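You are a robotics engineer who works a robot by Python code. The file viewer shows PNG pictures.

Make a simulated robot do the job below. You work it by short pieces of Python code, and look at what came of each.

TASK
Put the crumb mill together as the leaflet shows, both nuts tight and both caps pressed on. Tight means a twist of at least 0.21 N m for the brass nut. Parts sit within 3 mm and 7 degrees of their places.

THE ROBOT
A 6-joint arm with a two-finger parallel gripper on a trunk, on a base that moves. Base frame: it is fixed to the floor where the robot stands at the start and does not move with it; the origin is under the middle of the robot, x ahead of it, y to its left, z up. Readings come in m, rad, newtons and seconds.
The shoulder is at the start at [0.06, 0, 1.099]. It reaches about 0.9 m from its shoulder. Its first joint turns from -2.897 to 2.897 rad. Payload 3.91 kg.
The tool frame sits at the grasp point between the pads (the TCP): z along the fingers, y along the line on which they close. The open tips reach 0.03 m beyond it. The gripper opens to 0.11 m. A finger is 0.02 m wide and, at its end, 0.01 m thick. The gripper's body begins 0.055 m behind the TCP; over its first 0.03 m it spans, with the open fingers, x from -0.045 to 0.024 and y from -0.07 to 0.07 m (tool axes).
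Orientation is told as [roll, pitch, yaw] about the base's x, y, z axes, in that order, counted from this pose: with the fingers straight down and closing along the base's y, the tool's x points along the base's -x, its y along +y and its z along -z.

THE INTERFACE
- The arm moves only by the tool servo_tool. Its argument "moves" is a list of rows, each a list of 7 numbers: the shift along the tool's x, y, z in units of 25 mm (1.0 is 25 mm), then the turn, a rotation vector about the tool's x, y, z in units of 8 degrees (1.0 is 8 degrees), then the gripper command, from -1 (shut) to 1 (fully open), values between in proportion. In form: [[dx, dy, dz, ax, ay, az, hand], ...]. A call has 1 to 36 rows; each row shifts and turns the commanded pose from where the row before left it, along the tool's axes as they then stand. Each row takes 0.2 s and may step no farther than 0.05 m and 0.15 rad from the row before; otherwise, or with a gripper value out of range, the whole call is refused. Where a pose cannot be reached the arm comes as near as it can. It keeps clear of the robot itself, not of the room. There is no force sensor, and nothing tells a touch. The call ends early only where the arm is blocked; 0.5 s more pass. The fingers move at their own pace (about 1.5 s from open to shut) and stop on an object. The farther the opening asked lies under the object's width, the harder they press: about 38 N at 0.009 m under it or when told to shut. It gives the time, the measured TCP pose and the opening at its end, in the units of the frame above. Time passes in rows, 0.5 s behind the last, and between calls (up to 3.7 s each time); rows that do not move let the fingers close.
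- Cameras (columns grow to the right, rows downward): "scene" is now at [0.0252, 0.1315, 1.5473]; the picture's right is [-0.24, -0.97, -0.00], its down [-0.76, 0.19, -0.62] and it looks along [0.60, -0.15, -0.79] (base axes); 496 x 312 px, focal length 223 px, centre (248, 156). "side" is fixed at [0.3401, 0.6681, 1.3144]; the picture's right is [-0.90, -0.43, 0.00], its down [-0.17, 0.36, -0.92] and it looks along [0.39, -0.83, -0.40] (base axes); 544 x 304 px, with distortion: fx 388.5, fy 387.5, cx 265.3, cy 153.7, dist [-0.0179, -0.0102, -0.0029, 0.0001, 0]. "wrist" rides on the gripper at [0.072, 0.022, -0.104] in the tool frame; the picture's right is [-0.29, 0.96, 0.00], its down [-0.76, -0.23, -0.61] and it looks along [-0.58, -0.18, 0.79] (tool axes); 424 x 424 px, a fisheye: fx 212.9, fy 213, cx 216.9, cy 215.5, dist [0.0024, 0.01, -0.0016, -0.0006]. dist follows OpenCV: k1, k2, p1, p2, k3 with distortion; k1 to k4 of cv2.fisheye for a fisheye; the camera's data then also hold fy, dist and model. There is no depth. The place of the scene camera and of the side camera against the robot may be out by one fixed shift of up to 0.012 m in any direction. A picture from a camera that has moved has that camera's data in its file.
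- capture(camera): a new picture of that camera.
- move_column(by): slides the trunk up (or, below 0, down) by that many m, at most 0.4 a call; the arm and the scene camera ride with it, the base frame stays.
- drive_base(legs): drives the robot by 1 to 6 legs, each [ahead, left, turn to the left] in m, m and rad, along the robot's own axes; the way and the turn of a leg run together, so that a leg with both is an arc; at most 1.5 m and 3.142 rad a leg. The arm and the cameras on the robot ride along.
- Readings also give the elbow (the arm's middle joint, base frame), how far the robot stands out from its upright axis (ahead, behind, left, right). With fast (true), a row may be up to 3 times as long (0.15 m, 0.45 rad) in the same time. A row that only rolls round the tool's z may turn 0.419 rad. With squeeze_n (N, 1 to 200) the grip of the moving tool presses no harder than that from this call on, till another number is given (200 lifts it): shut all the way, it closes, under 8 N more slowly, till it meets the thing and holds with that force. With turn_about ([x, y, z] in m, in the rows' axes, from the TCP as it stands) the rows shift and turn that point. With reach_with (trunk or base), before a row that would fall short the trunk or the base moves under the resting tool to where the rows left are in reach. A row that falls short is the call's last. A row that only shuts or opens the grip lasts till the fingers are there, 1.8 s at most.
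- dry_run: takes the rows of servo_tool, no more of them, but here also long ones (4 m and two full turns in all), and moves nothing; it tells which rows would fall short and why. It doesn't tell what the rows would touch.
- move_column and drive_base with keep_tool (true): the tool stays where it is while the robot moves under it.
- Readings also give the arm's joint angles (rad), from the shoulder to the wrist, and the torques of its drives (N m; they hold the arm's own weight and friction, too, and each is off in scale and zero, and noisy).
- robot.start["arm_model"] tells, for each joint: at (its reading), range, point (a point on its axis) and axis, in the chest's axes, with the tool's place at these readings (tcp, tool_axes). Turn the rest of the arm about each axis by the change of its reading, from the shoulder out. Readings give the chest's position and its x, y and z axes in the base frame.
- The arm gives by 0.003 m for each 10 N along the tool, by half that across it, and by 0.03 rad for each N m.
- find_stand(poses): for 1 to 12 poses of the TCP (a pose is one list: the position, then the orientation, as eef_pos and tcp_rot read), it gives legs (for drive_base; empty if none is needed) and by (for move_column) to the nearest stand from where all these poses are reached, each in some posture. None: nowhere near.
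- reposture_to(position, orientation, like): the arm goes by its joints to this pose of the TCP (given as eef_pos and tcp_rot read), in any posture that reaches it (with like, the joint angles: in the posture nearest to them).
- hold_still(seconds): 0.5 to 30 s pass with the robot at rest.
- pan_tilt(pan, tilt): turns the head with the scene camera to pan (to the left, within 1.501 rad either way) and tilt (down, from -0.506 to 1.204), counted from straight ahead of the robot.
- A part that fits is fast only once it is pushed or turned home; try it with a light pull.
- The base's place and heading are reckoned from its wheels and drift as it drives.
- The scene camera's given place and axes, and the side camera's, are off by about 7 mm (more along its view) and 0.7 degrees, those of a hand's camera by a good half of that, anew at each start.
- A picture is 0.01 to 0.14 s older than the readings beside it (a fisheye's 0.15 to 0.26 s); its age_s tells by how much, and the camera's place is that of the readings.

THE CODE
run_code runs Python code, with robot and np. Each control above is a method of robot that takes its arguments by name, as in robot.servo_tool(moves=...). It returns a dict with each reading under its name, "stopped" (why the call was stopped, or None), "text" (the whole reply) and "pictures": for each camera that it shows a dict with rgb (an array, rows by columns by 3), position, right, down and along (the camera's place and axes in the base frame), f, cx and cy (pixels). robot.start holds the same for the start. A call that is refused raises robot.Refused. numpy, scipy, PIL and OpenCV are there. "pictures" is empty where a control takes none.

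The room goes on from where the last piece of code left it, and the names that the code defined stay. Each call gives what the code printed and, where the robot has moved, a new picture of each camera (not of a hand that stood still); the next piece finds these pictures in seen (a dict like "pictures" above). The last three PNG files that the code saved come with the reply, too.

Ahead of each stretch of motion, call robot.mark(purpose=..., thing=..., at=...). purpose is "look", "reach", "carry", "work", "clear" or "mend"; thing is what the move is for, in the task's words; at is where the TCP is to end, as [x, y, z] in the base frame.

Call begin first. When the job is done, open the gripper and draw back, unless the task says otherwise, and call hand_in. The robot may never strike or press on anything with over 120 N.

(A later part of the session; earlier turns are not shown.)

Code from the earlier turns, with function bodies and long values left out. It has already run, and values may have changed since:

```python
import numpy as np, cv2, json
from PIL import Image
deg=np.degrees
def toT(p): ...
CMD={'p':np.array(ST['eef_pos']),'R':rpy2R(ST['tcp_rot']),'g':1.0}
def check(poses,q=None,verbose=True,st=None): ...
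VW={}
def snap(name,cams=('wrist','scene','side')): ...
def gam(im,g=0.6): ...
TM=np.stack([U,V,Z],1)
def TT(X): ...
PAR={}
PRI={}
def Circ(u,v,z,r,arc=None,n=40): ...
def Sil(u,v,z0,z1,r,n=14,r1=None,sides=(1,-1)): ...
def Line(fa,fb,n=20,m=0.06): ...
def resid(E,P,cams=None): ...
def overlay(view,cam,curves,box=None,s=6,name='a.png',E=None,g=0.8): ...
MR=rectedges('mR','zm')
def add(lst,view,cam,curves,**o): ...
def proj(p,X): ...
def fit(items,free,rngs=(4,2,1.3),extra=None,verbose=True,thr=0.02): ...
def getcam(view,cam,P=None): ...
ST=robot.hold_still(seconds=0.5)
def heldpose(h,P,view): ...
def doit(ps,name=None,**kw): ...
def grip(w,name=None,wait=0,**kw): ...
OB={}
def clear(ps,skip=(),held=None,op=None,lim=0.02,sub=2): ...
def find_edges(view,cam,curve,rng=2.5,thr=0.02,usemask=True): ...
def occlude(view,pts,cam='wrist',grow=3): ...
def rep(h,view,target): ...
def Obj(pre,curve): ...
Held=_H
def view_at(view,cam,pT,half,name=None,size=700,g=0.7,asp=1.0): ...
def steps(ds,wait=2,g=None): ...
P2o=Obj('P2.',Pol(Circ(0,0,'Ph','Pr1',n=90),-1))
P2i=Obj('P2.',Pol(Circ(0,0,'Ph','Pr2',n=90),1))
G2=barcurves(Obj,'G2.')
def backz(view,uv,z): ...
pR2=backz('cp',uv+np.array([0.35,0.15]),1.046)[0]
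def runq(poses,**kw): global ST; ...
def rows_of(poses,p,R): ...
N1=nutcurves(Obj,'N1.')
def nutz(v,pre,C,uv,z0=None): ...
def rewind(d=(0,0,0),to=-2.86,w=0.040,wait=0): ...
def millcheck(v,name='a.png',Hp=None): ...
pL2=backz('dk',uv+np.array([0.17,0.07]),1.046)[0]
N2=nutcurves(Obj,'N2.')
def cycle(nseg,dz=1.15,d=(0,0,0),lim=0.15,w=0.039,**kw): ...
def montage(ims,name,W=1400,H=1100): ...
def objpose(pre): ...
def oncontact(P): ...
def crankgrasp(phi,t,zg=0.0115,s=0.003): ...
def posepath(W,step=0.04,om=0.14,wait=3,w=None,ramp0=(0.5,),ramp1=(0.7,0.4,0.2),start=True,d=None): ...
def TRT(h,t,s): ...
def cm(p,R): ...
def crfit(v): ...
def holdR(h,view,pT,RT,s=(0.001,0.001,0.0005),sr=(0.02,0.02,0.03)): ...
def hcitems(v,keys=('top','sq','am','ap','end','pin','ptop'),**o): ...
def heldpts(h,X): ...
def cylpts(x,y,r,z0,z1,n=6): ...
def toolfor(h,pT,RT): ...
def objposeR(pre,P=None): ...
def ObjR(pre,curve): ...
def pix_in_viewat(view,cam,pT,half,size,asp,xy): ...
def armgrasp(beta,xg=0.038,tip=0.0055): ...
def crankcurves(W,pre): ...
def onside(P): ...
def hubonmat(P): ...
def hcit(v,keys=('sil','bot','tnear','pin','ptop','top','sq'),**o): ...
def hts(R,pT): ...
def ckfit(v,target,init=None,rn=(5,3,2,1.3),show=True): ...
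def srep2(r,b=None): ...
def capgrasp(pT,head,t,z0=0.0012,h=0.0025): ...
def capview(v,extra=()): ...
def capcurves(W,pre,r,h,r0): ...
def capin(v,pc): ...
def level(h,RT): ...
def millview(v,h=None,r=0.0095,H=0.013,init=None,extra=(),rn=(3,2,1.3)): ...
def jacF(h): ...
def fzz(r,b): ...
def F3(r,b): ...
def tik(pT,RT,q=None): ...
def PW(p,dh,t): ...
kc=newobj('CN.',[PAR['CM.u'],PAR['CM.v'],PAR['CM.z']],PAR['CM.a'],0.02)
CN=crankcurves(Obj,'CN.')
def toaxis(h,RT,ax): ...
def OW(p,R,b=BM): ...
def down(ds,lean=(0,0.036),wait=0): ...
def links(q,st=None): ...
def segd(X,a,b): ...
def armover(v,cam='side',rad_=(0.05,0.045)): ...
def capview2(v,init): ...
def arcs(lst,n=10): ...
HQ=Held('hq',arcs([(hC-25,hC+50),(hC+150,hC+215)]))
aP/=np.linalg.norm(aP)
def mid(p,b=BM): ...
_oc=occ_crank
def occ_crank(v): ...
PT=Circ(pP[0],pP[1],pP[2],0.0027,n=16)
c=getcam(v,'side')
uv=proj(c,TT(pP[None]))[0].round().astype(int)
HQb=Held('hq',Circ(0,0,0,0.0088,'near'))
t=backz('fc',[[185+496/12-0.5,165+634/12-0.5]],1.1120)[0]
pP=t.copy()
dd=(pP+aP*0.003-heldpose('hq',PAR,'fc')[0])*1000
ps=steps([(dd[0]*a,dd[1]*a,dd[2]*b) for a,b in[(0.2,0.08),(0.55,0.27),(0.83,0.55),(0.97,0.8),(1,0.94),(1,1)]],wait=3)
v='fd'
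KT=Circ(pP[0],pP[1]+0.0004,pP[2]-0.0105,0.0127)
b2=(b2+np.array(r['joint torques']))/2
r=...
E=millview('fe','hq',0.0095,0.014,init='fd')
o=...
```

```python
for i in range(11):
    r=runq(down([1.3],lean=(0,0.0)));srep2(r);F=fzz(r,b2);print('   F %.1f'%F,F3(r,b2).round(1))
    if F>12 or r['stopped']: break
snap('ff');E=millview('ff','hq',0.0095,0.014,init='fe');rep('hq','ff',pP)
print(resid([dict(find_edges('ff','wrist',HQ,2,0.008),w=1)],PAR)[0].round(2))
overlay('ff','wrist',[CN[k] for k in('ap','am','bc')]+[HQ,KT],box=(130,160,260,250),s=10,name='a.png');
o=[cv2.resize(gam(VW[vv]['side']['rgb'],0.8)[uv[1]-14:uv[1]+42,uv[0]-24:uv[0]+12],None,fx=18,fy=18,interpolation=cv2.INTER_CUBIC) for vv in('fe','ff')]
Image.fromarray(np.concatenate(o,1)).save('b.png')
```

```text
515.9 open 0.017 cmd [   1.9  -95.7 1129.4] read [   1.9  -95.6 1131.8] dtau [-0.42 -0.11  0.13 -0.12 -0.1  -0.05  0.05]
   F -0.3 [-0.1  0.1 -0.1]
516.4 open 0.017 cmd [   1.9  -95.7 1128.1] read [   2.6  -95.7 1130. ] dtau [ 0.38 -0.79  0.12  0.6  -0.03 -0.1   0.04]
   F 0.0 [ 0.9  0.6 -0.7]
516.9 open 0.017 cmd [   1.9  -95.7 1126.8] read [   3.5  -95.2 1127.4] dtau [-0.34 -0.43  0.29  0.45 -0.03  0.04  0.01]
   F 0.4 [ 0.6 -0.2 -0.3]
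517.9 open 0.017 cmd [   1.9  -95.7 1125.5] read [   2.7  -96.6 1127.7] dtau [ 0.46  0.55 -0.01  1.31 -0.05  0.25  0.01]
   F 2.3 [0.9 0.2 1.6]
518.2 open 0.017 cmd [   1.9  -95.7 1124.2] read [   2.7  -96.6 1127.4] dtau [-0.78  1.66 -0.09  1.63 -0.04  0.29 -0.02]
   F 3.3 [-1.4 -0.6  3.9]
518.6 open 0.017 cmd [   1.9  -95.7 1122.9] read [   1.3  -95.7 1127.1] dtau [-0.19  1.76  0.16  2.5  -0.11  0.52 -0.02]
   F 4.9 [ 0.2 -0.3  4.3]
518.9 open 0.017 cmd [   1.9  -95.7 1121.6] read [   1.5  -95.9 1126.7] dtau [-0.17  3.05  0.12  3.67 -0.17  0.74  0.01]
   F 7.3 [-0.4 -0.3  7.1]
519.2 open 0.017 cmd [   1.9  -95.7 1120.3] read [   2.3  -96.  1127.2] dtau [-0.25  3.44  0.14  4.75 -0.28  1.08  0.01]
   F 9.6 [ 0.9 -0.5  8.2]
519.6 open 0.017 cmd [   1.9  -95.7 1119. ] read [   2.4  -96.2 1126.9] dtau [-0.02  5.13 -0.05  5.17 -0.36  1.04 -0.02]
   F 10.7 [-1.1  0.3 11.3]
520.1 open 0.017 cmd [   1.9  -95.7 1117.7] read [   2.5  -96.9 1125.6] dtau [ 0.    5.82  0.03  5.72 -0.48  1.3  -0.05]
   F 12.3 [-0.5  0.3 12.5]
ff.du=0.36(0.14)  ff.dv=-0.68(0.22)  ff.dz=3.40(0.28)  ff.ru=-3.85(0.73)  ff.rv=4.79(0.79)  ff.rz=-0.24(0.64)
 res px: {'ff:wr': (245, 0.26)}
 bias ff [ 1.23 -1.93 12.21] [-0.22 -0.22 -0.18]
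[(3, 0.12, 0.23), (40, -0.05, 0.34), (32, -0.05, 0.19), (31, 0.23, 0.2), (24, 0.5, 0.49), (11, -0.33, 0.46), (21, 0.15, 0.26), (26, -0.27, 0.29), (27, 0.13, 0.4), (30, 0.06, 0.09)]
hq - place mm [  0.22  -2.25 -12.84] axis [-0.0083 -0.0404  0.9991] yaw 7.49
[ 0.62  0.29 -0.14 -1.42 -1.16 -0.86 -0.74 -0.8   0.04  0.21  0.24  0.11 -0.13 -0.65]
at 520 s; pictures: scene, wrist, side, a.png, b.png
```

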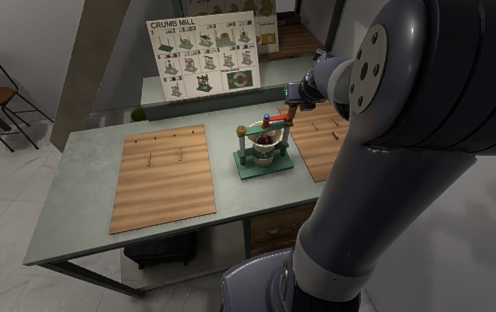

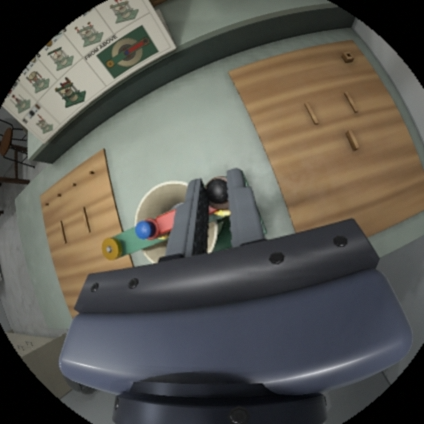

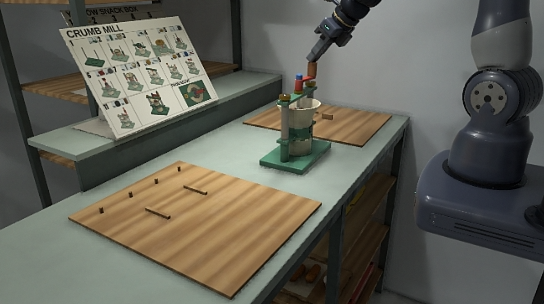

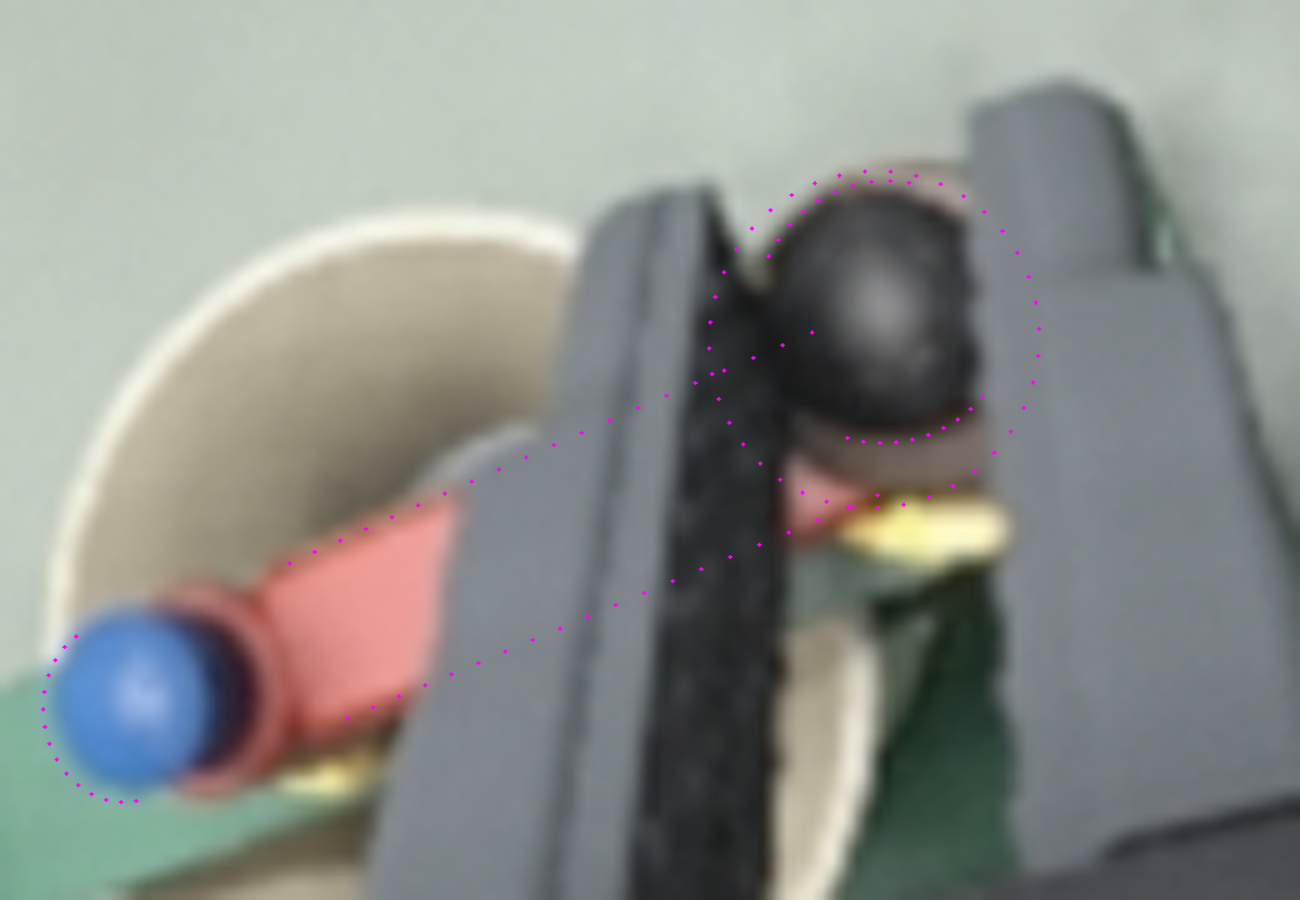

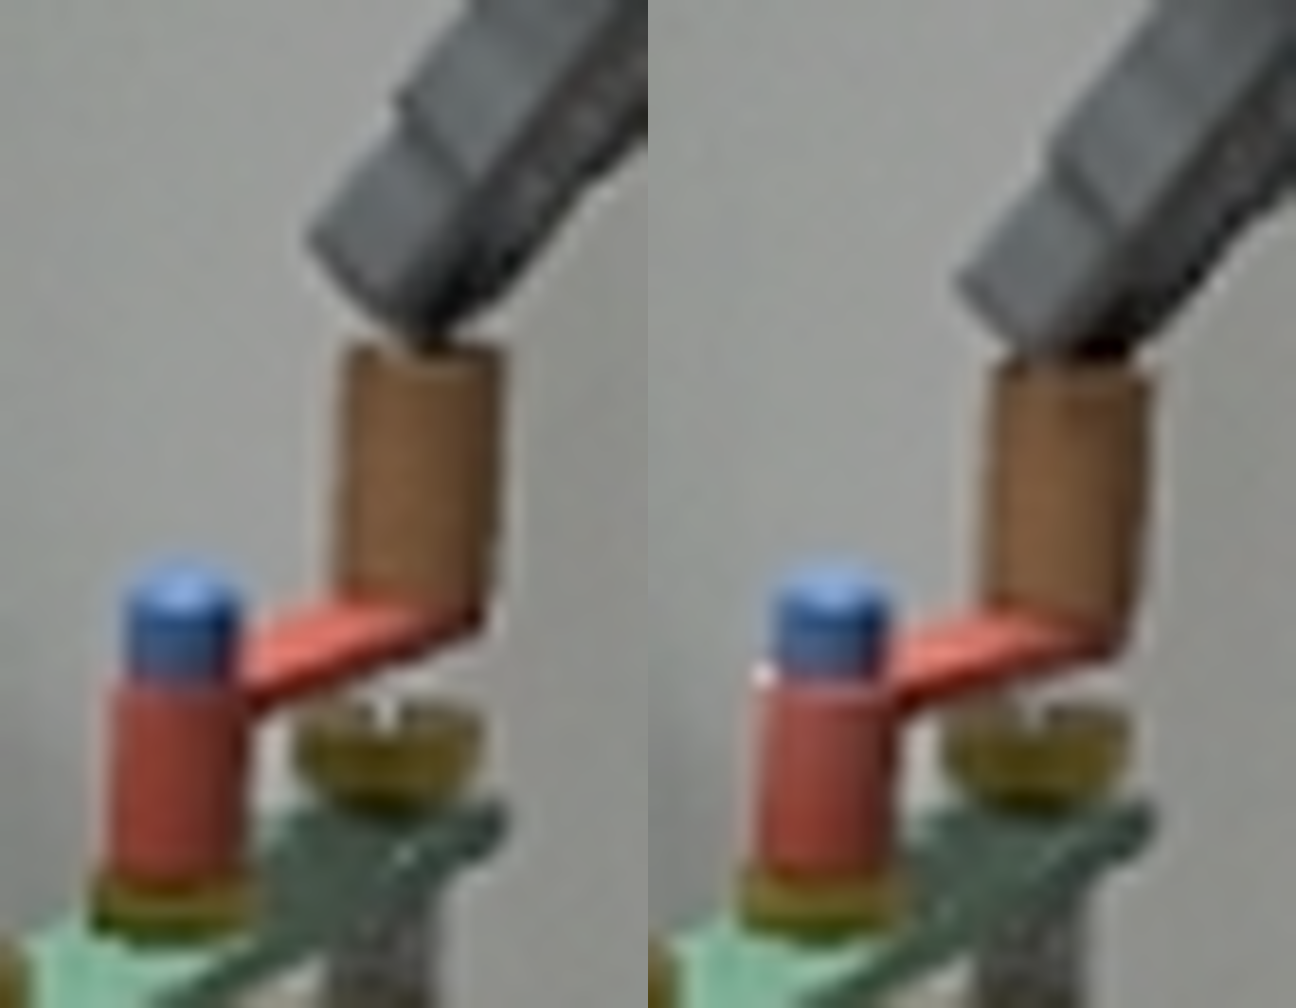

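```python
robot.mark(purpose='work',thing='black cap',at=[float(x) for x in CMD['p']+[0,0,0.015]])
r=runq(steps([(0,0,4),(0,0.1,8.5),(0,0.4,12),(0,0.9,14.2),(0,1.2,15.3)],wait=3));srep2(r);print(fzz(r,b2),F3(r,b2))
snap('fg');E=millview('fg','hq',0.0095,0.014,init='fe');rep('hq','fg',pP)
print(resid([dict(find_edges('fg','wrist',HQ,2,0.008),w=1)],PAR)[0].round(2))
overlay('fg','wrist',[CN[k] for k in('ap','am','bc')]+[HQ,KT],box=(130,160,260,250),s=10,name='a.png');
o=[cv2.resize(gam(VW[vv]['side']['rgb'],0.8)[uv[1]-14:uv[1]+42,uv[0]-24:uv[0]+12],None,fx=12.5,fy=12.5,interpolation=cv2.INTER_CUBIC) for vv in('fe','ff','fg')]
Image.fromarray(np.concatenate(o,1)).save('b.png')
```

```text
521.9 open 0.017 cmd [   1.9  -94.5 1133. ] read [   1.3  -94.  1135.2] dtau [-0.41 -1.04  0.15  0.02 -0.08 -0.06  0.07]
-0.5963661033420218 [ 1.0007 -0.0678 -1.4598]
fg.du=1.75(0.15)  fg.dv=-2.03(0.22)  fg.dz=2.08(0.30)  fg.ru=-4.62(0.74)  fg.rv=3.66(0.82)  fg.rz=0.82(0.66)
 res px: {'fg:wr': (250, 0.25)}
 bias fg [ 1.36 -0.82  4.12] [-0.36  0.33 -0.05]
[(2, -0.04, 0.1), (40, -0.02, 0.38), (34, -0.04, 0.14), (32, 0.13, 0.23), (25, 0.59, 0.45), (13, -0.29, 0.44), (19, 0.09, 0.26), (26, -0.33, 0.37), (29, 0.09, 0.48), (30, 0.04, 0.1)]
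hq - place mm [ 0.05  0.01 -5.76] axis [ 0.0014 -0.0381  0.9993] yaw 7.62
[ 0.62  0.24 -0.14 -0.76 -0.84 -0.62 -0.66 -0.57  0.13  0.2   0.26 -0.11 -0.27 -0.56]
at 522 s; pictures: scene, wrist, side, a.png, b.png
```

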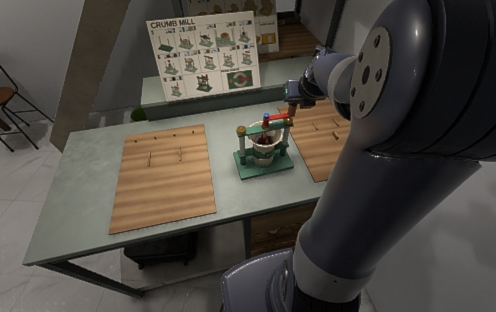

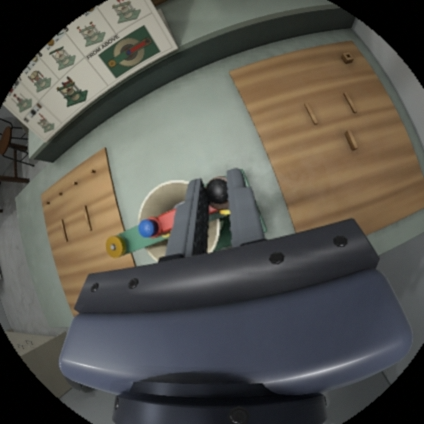

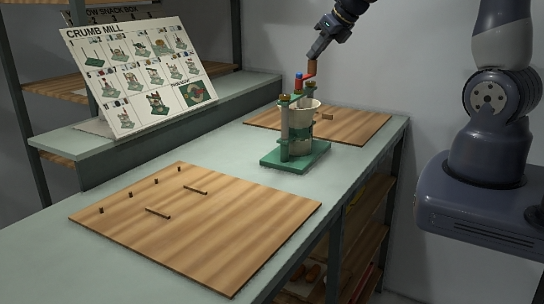

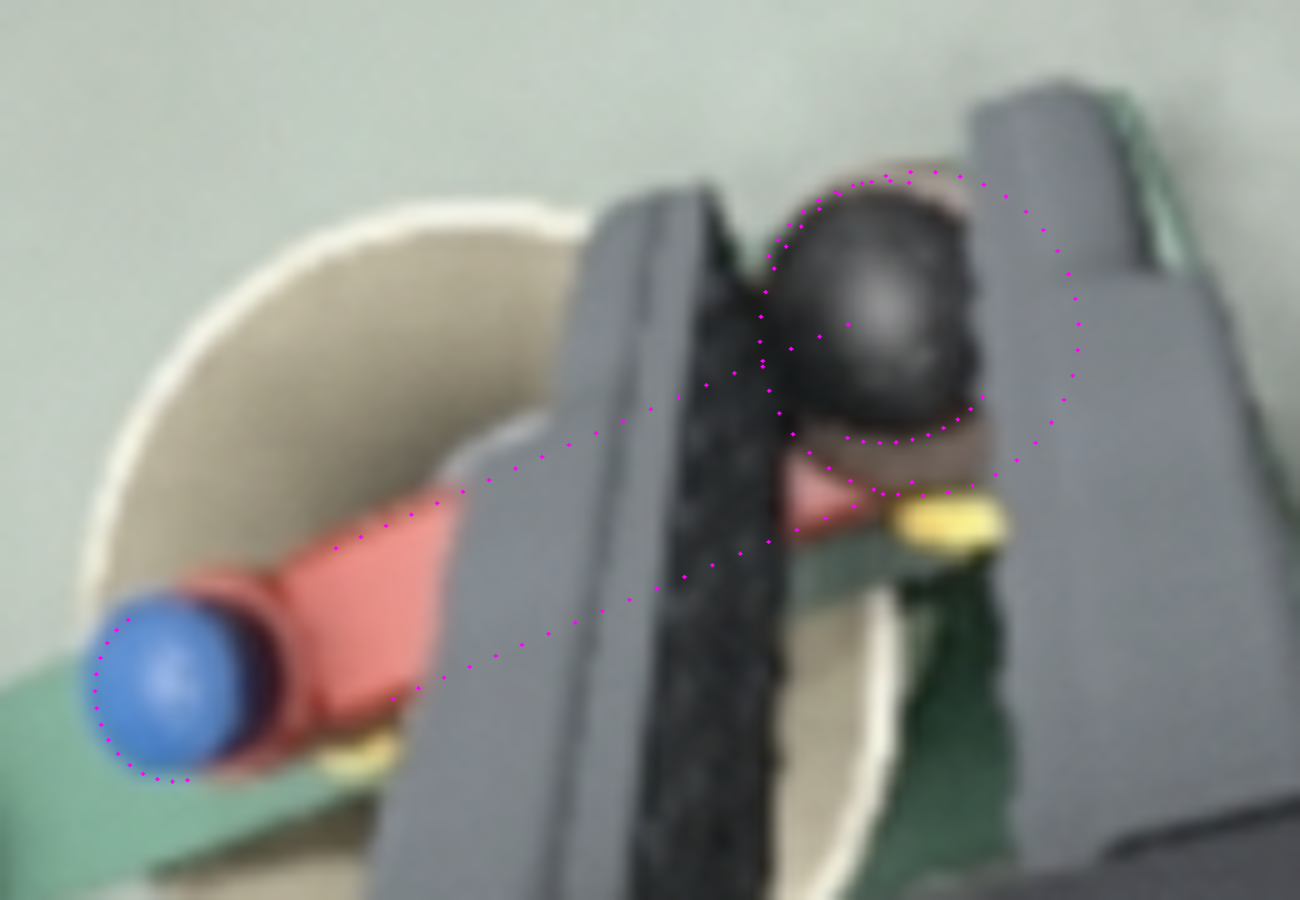

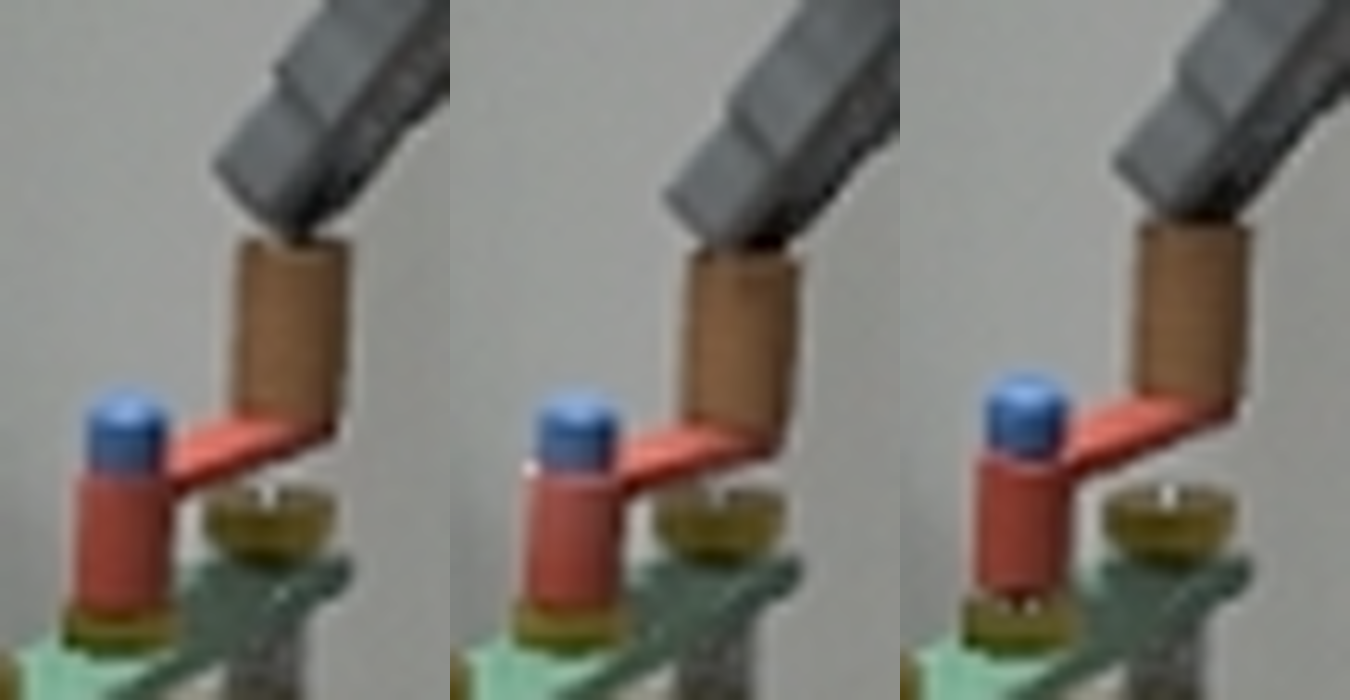

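```python
robot.mark(purpose='clear',thing='black cap',at=[float(x) for x in CMD['p']-[0,0,0.0058]])
r=runq(steps([(0,-0.3,-2.5),(0,-0.5,-4.8),(0,-0.6,-5.8)],wait=2));srep2(r);print(fzz(r,b2),F3(r,b2))
grip(0.036,'fh',wait=2)
E=millview('fh','hq',0.0095,0.014,init='fe');rep('hq','fh',pP)
overlay('fh','wrist',[CN[k] for k in('ap','am','bc')]+[HQ,KT],box=(130,160,270,250),s=10,name='a.png');
o=[cv2.resize(gam(VW[vv]['side']['rgb'],0.8)[uv[1]-14:uv[1]+42,uv[0]-24:uv[0]+12],None,fx=12.5,fy=12.5,interpolation=cv2.INTER_CUBIC) for vv in('fc','fg','fh')]
Image.fromarray(np.concatenate(o,1)).save('b.png')
```

```text
523.0 open 0.017 cmd [   1.9  -95.1 1127.2] read [   1.6  -95.9 1129.5] dtau [-0.19 -0.25  0.13  1.27 -0.32  0.13 -0.04]
1.6181366383598914 [1.622 0.741 0.6  ]
t 524.2 open 0.036 stopped None q [0.372, 0.251, 0.0, 1.756, 0.389, 0.522, 2.615] tau [1.88, -10.04, 0.08, -7.17, -0.16, -0.74, 0.2]
 err(T) mm [ 0.2 -0.4  2. ] rot deg [-0.32  0.24 -0.1 ] T [ 0.0021 -0.0955  1.1292]
fh.du=0.02(0.14)  fh.dv=-1.50(0.22)  fh.dz=3.10(0.31)  fh.ru=-4.04(0.74)  fh.rv=4.21(0.82)  fh.rz=-0.14(0.61)
 res px: {'fh:wr': (233, 0.29)}
 bias fh [ 1.18 -0.42  5.  ] [-0.67  0.3  -0.13]
[(3, 0.03, 0.07), (40, 0.01, 0.33), (28, -0.07, 0.11), (27, 0.16, 0.17), (26, 0.61, 0.48), (13, -0.27, 0.36), (20, 0.2, 0.35), (17, -0.41, 0.37), (29, 0.09, 0.43), (30, 0.06, 0.12)]
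hq - place mm [ -0.11  -0.38 -10.68] axis [ 0.0008 -0.0326  0.9995] yaw 7.54
at 524 s; pictures: scene, wrist, side, a.png, b.png
```

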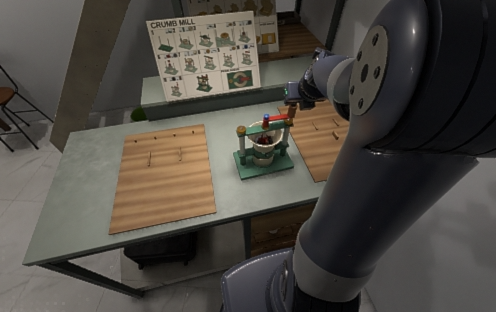

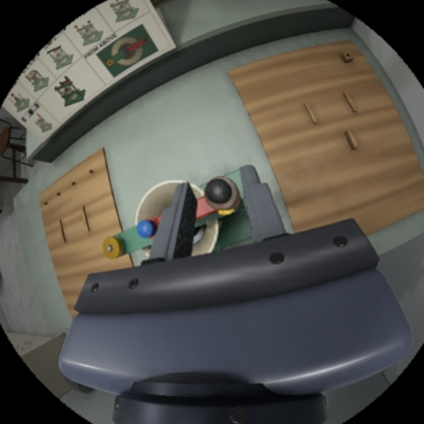

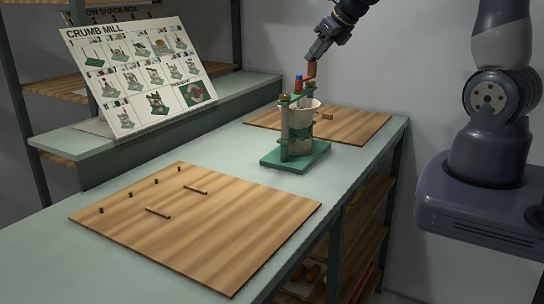

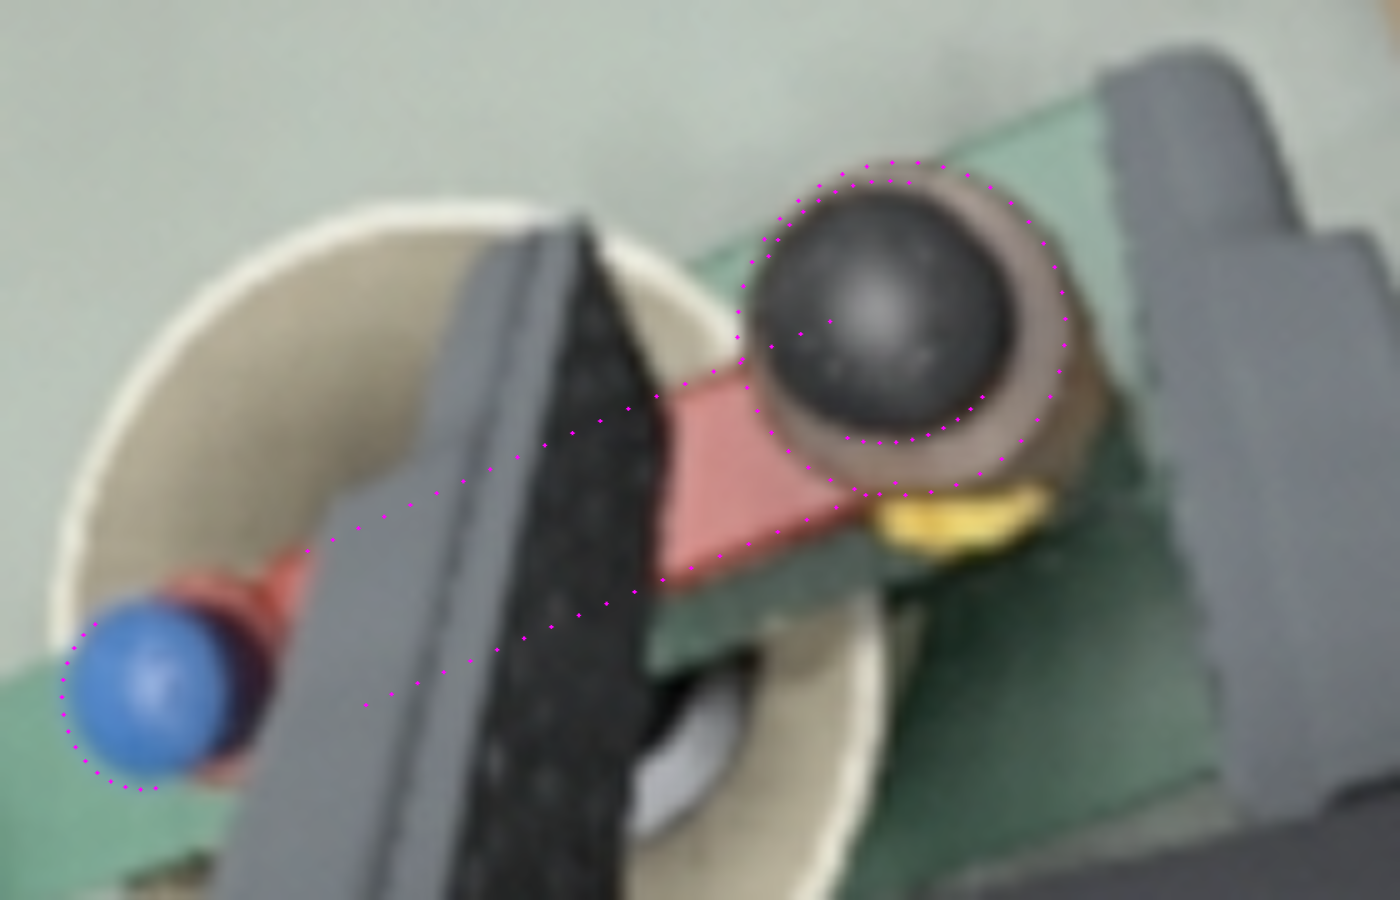

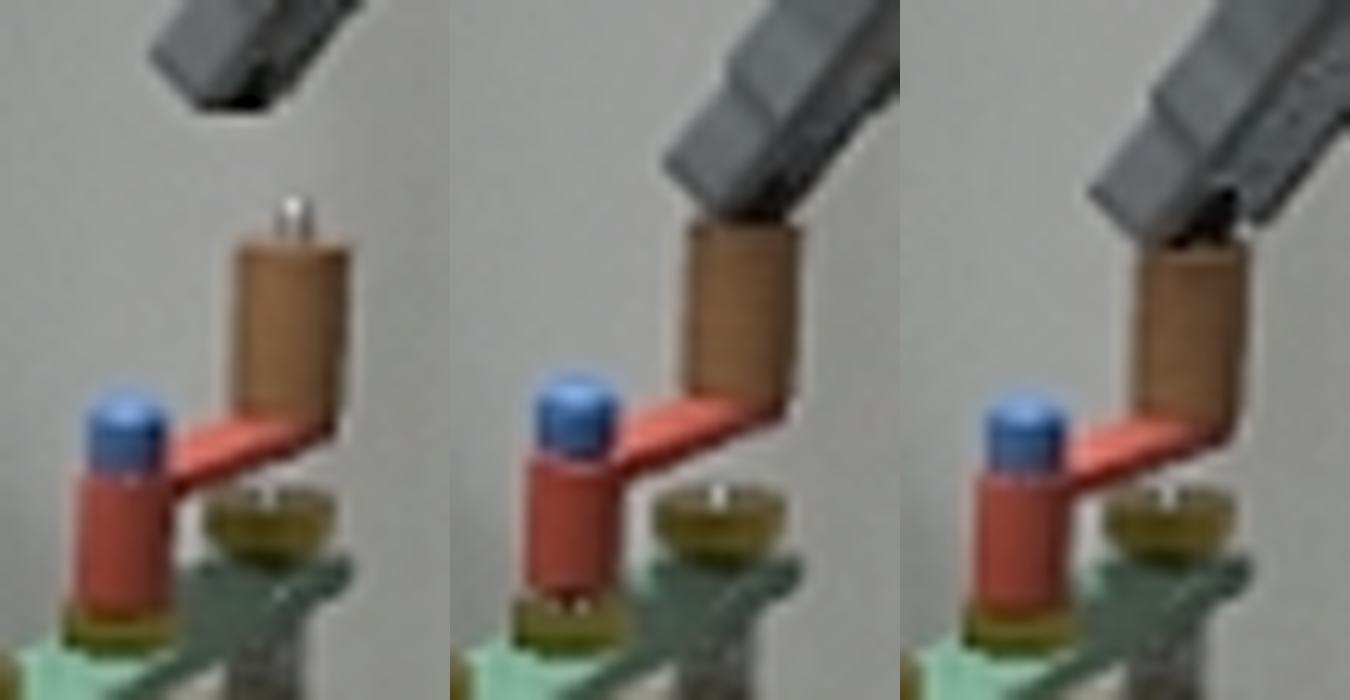

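```python
OB['kcap2']=('c',0.0163,-0.0958,0.0092,1.10,1.118)
p0=toT(CMD['p']);R00=TM.T@CMD['R']
W=[(p0+[-0.006,0.0005,0.014],R00),(p0+[-0.03,0.004,0.04],R00),PW([-0.075,-0.082,1.195],12,39),PW([-0.115,-0.072,1.205],12,40)]
ps=posepath(W,step=[0.012,0.02,0.03,0.035,0.03],w=[0.036,0.036,0.05,0.11,0.11],wait=3)
check(ps);clear(ps,lim=0.03)
robot.mark(purpose='clear',thing='crumb mill',at=[float(x) for x in ps[-1][0]])
doit(ps,'fi')
view_at('fi','side',[0.0146,-0.007,0.985],0.16,'a.png',size=1000)
view_at('fi','wrist',[0.0146,-0.007,0.985],0.16,'b.png',size=1000)
view_at('fi','scene',[0.0146,-0.007,0.985],0.16,'c.png',size=900);
```

```text
rows 11 worst ik err 0.0000 q end [ 0.44 -0.18  0.    1.93  0.31  0.74  2.66] min [ 0.38 -0.18  0.    1.76  0.3   0.54  2.61] max [0.44 0.24 0.   1.93 0.4  0.74 2.67] max dq 0.1
 clear mm: {'fing-knob2': (4.3, 0), 'fing-kcap2': (8.4, 0), 'fing-cpin': (13.0, 0)}
t 526.5 open 0.1098 stopped None q [0.443, -0.183, 0.0, 1.93, 0.312, 0.749, 2.648] tau [1.83, -2.66, 0.38, -7.9, -0.14, -0.8, 0.25]
 err(T) mm [ 0.3 -0.3  2. ] rot deg [-0.13  0.04  0.38] T [-0.1147 -0.0723  1.207 ]
at 527 s; pictures: scene, wrist, side, a.png, b.png, c.png
```

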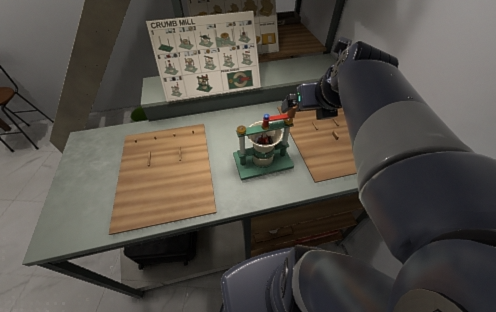

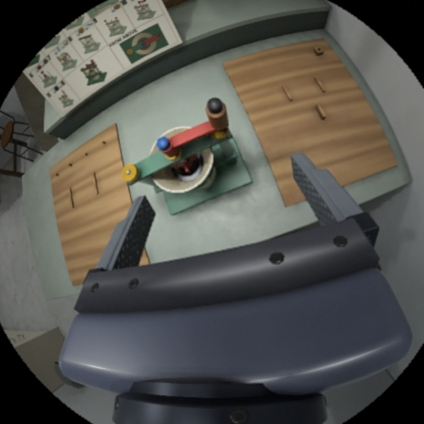

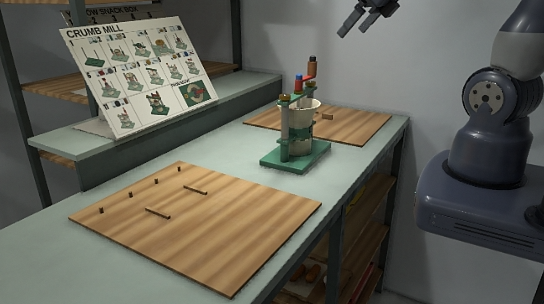

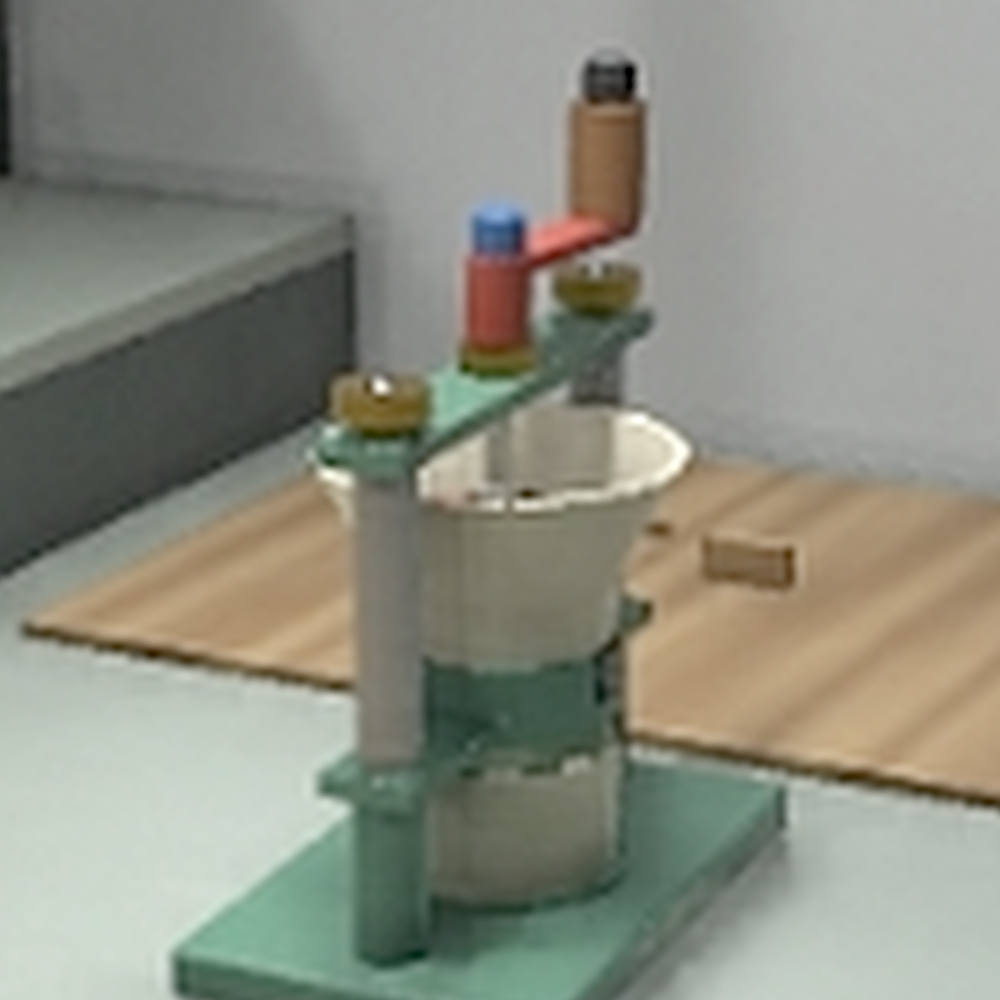

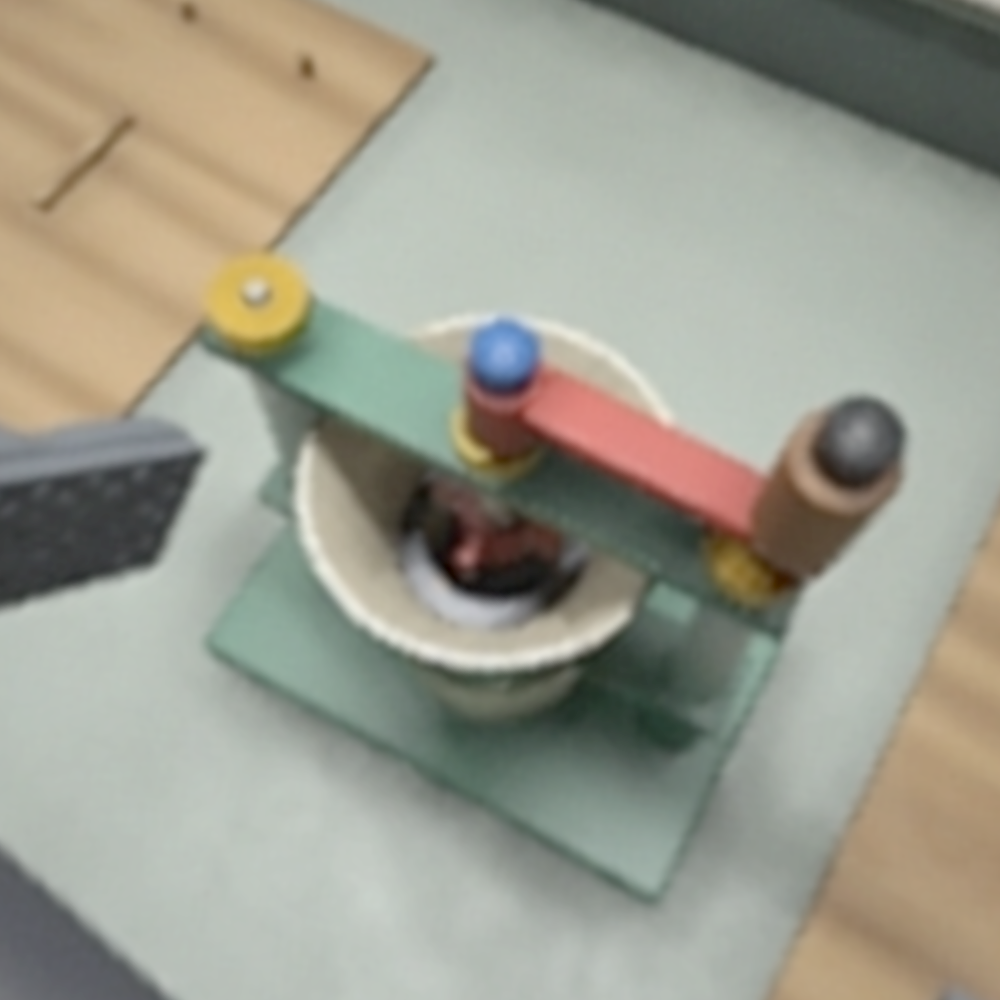

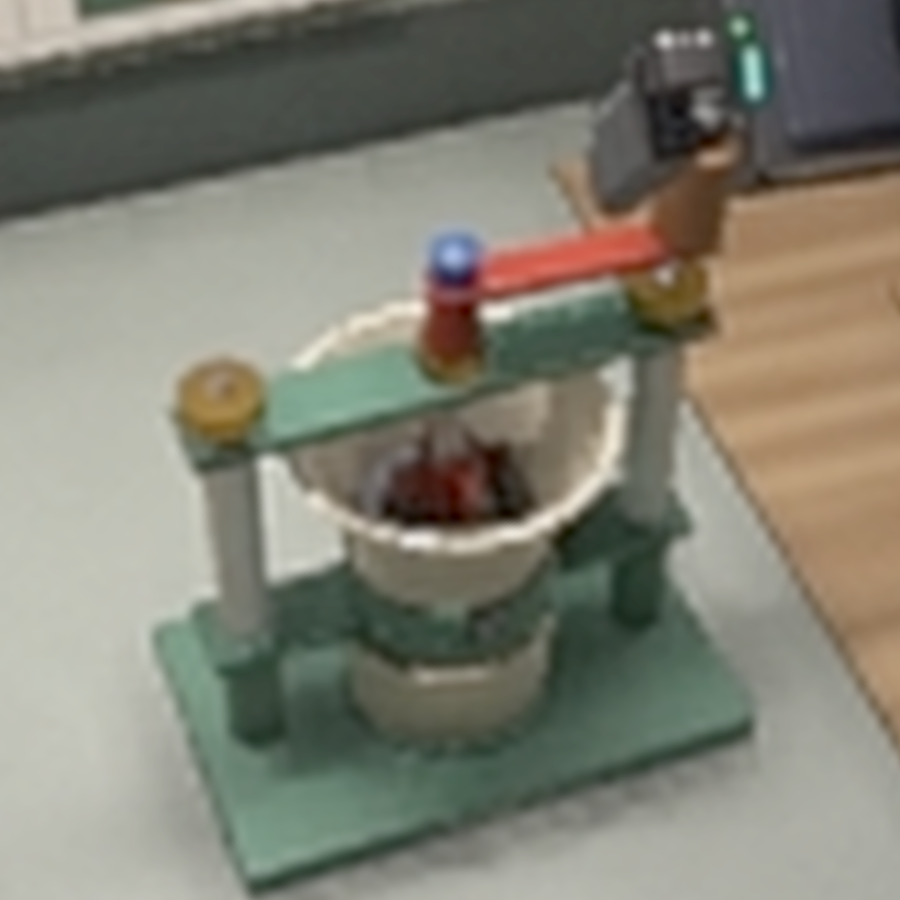

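```python
v='fi';E=millview(v,None,init='fh',rn=(4,3,2,1.3))
for k in('u','v'): PRI['CN.'+k]=(PAR['CN.'+k],0.002)
CN['kc']=Obj('CN.',Circ('c_p',0,0.079,0.009,'far',n=30));CN['ks']=Obj('CN.',Sil('c_p',0,0.032,0.064,'Kr',10));CN['bc2']=Obj('CN.',Circ(0,0,0.040,0.0088,'far',n=30))
VW[v].pop('occ_wrist',None)
ap=Obj('CN.',Line(lambda P:[0.015,P['c_w'],0.028],lambda P:[0.068,P['c_w'],0.028],20,0.0))
it=[];add(it,v,'wrist',[ap,CN['kc'],CN['ks'],CN['bc2'],CN['sil']],thr=0.015)
E2=fit(it,kc,rngs=(3,2,1.3));p,R=objpose('CN.');print('hub',p,'axis',R[:,2],'yaw',deg(PAR['CN.a']),'bar yaw',deg(np.arctan2(pR2[1]-pL2[1],pR2[0]-pL2[0])))
overlay(v,'wrist',[N1['top'],N2['top'],P2o,G2['sidept'],G2['sidemt'],ap,CN['kc'],CN['ks'],CN['bc2'],CN['sil']],box=(110,85,260,220),s=8,name='a.png');
c=getcam('fi','side');u0=proj(c,TT(np.array([[0.0146,-0.007,0.99]])))[0].round().astype(int)
crop=lambda vv:VW[vv]['side']['rgb'][u0[1]-62:u0[1]+62,u0[0]-36:u0[0]+36].astype(float)
A,B=crop('es'),crop('fi');B2=B*np.median(A)/np.median(B)
o=[gam(A.astype(np.uint8),0.8),gam(B.astype(np.uint8),0.8),np.clip(np.abs(A-B2)*4,0,255).astype(np.uint8)]
Image.fromarray(np.concatenate([cv2.resize(x,None,fx=6.4,fy=6.4,interpolation=cv2.INTER_CUBIC) for x in o],1)).save('b.png')
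im=gam(VW['fc']['wrist']['rgb'],0.9)[0:150,0:190];Image.fromarray(cv2.resize(im,None,fx=7,fy=7,interpolation=cv2.INTER_CUBIC)).save('c.png')
```

```text
fi.du=0.00(0.21)  fi.dv=-0.31(0.36)  fi.dz=3.47(0.45)  fi.ru=-4.74(0.84)  fi.rv=1.23(0.84)  fi.rz=-0.65(0.79)
 res px: {'fi:wr': (317, 0.26)}
 bias fi [-0.1  -0.17  5.74] [-0.56  0.06  0.28]
[(11, -0.17, 0.48), (40, -0.02, 0.22), (52, -0.12, 0.38), (50, 0.26, 0.35), (45, 0.1, 0.5), (13, -0.16, 0.34), (16, 0.07, 0.24), (30, -0.12, 0.29), (30, 0.08, 0.36), (30, 0.0, 0.1)]
CN.u=14.81(0.24)  CN.v=-8.51(0.21)  CN.z=1038.85(0.28)  CN.a=-1555.49(4.62)  CN.rx=35.91(4.47)  CN.ry=-11.12(6.19)
 res px: {'fi:wr': (84, 0.19)}
hub [ 0.0148 -0.0085  1.0388] axis [-0.0111 -0.0359  0.9993] yaw -89.12298615378886 bar yaw -88.62111644629928
at 527 s; pictures: a.png, b.png, c.png
```

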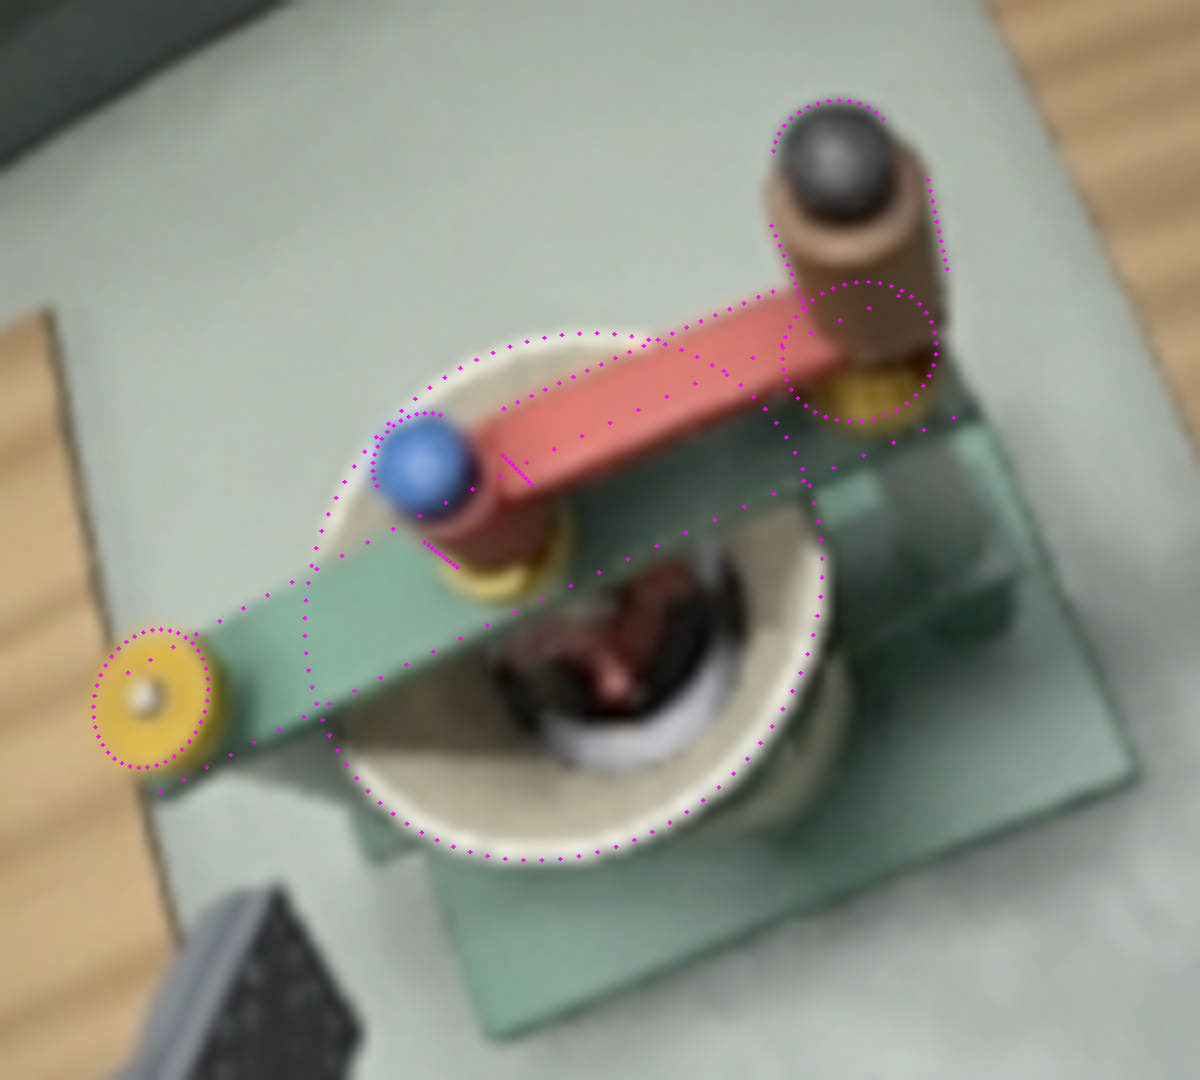

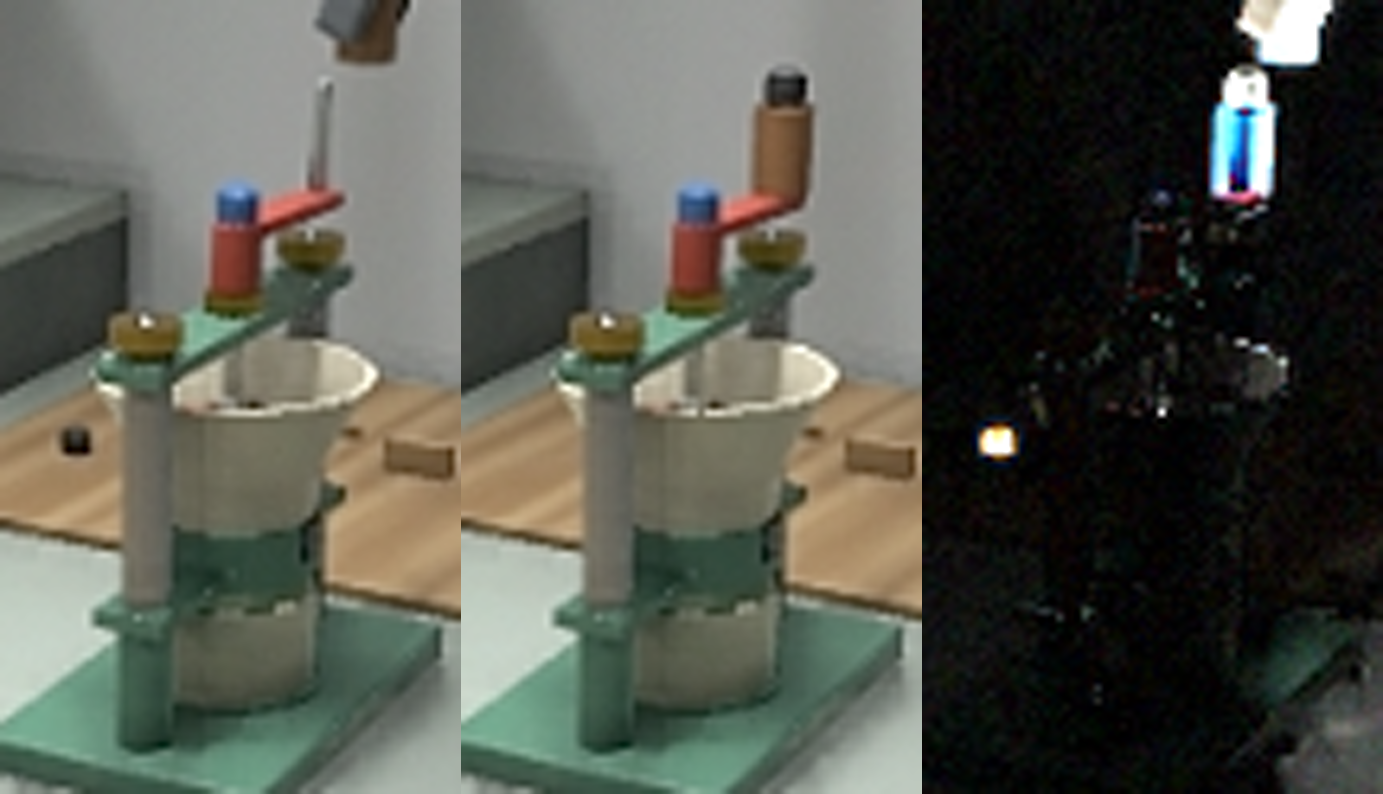

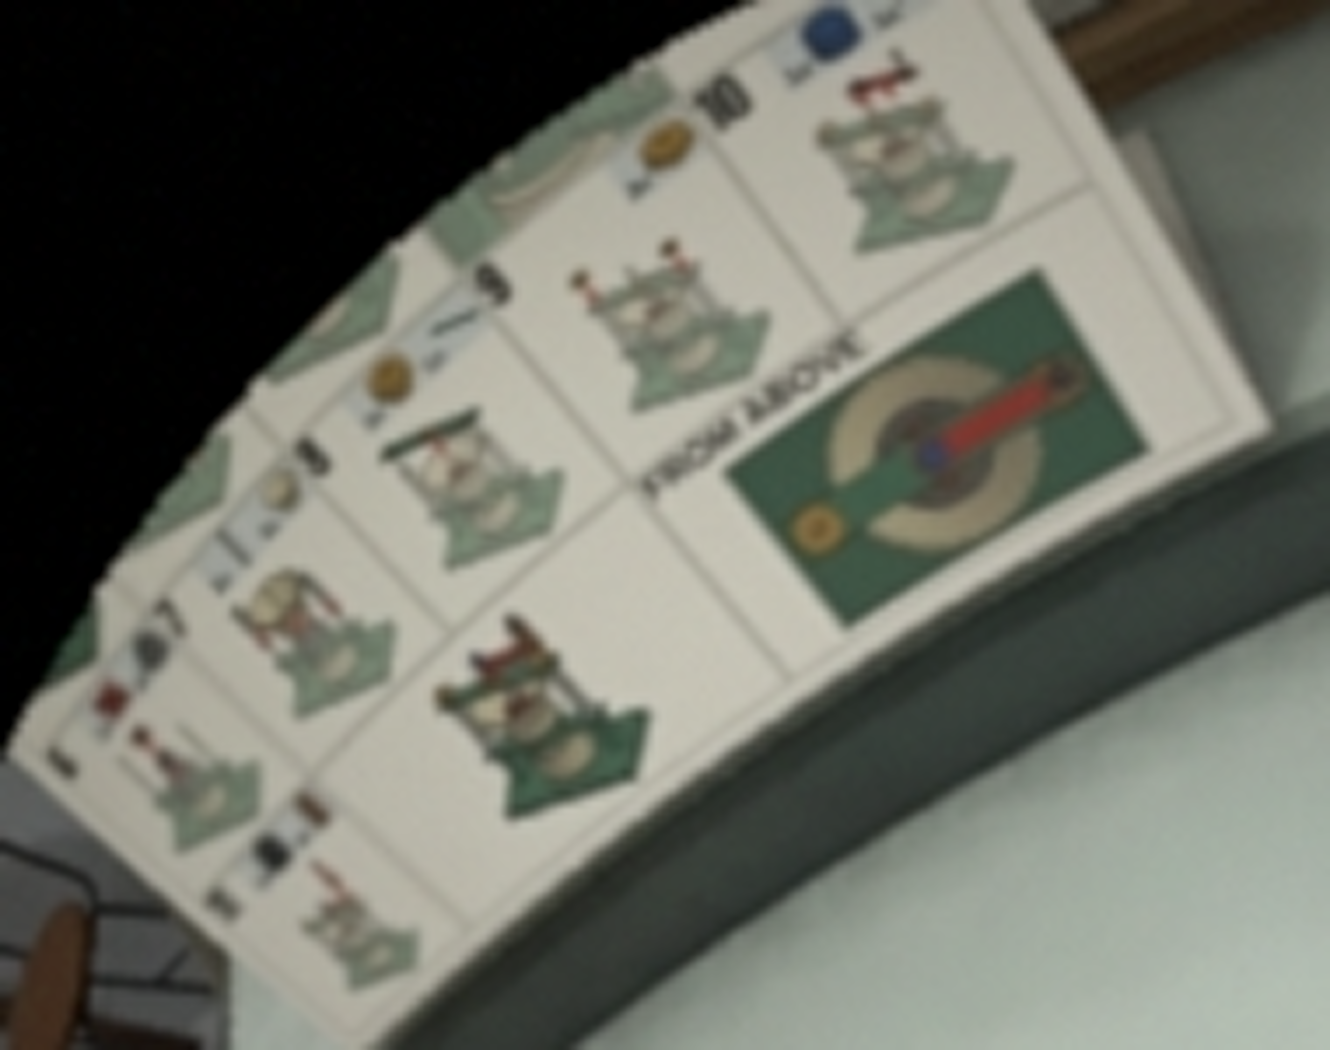

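Request:
hand_in()

```text
Handed in.
```

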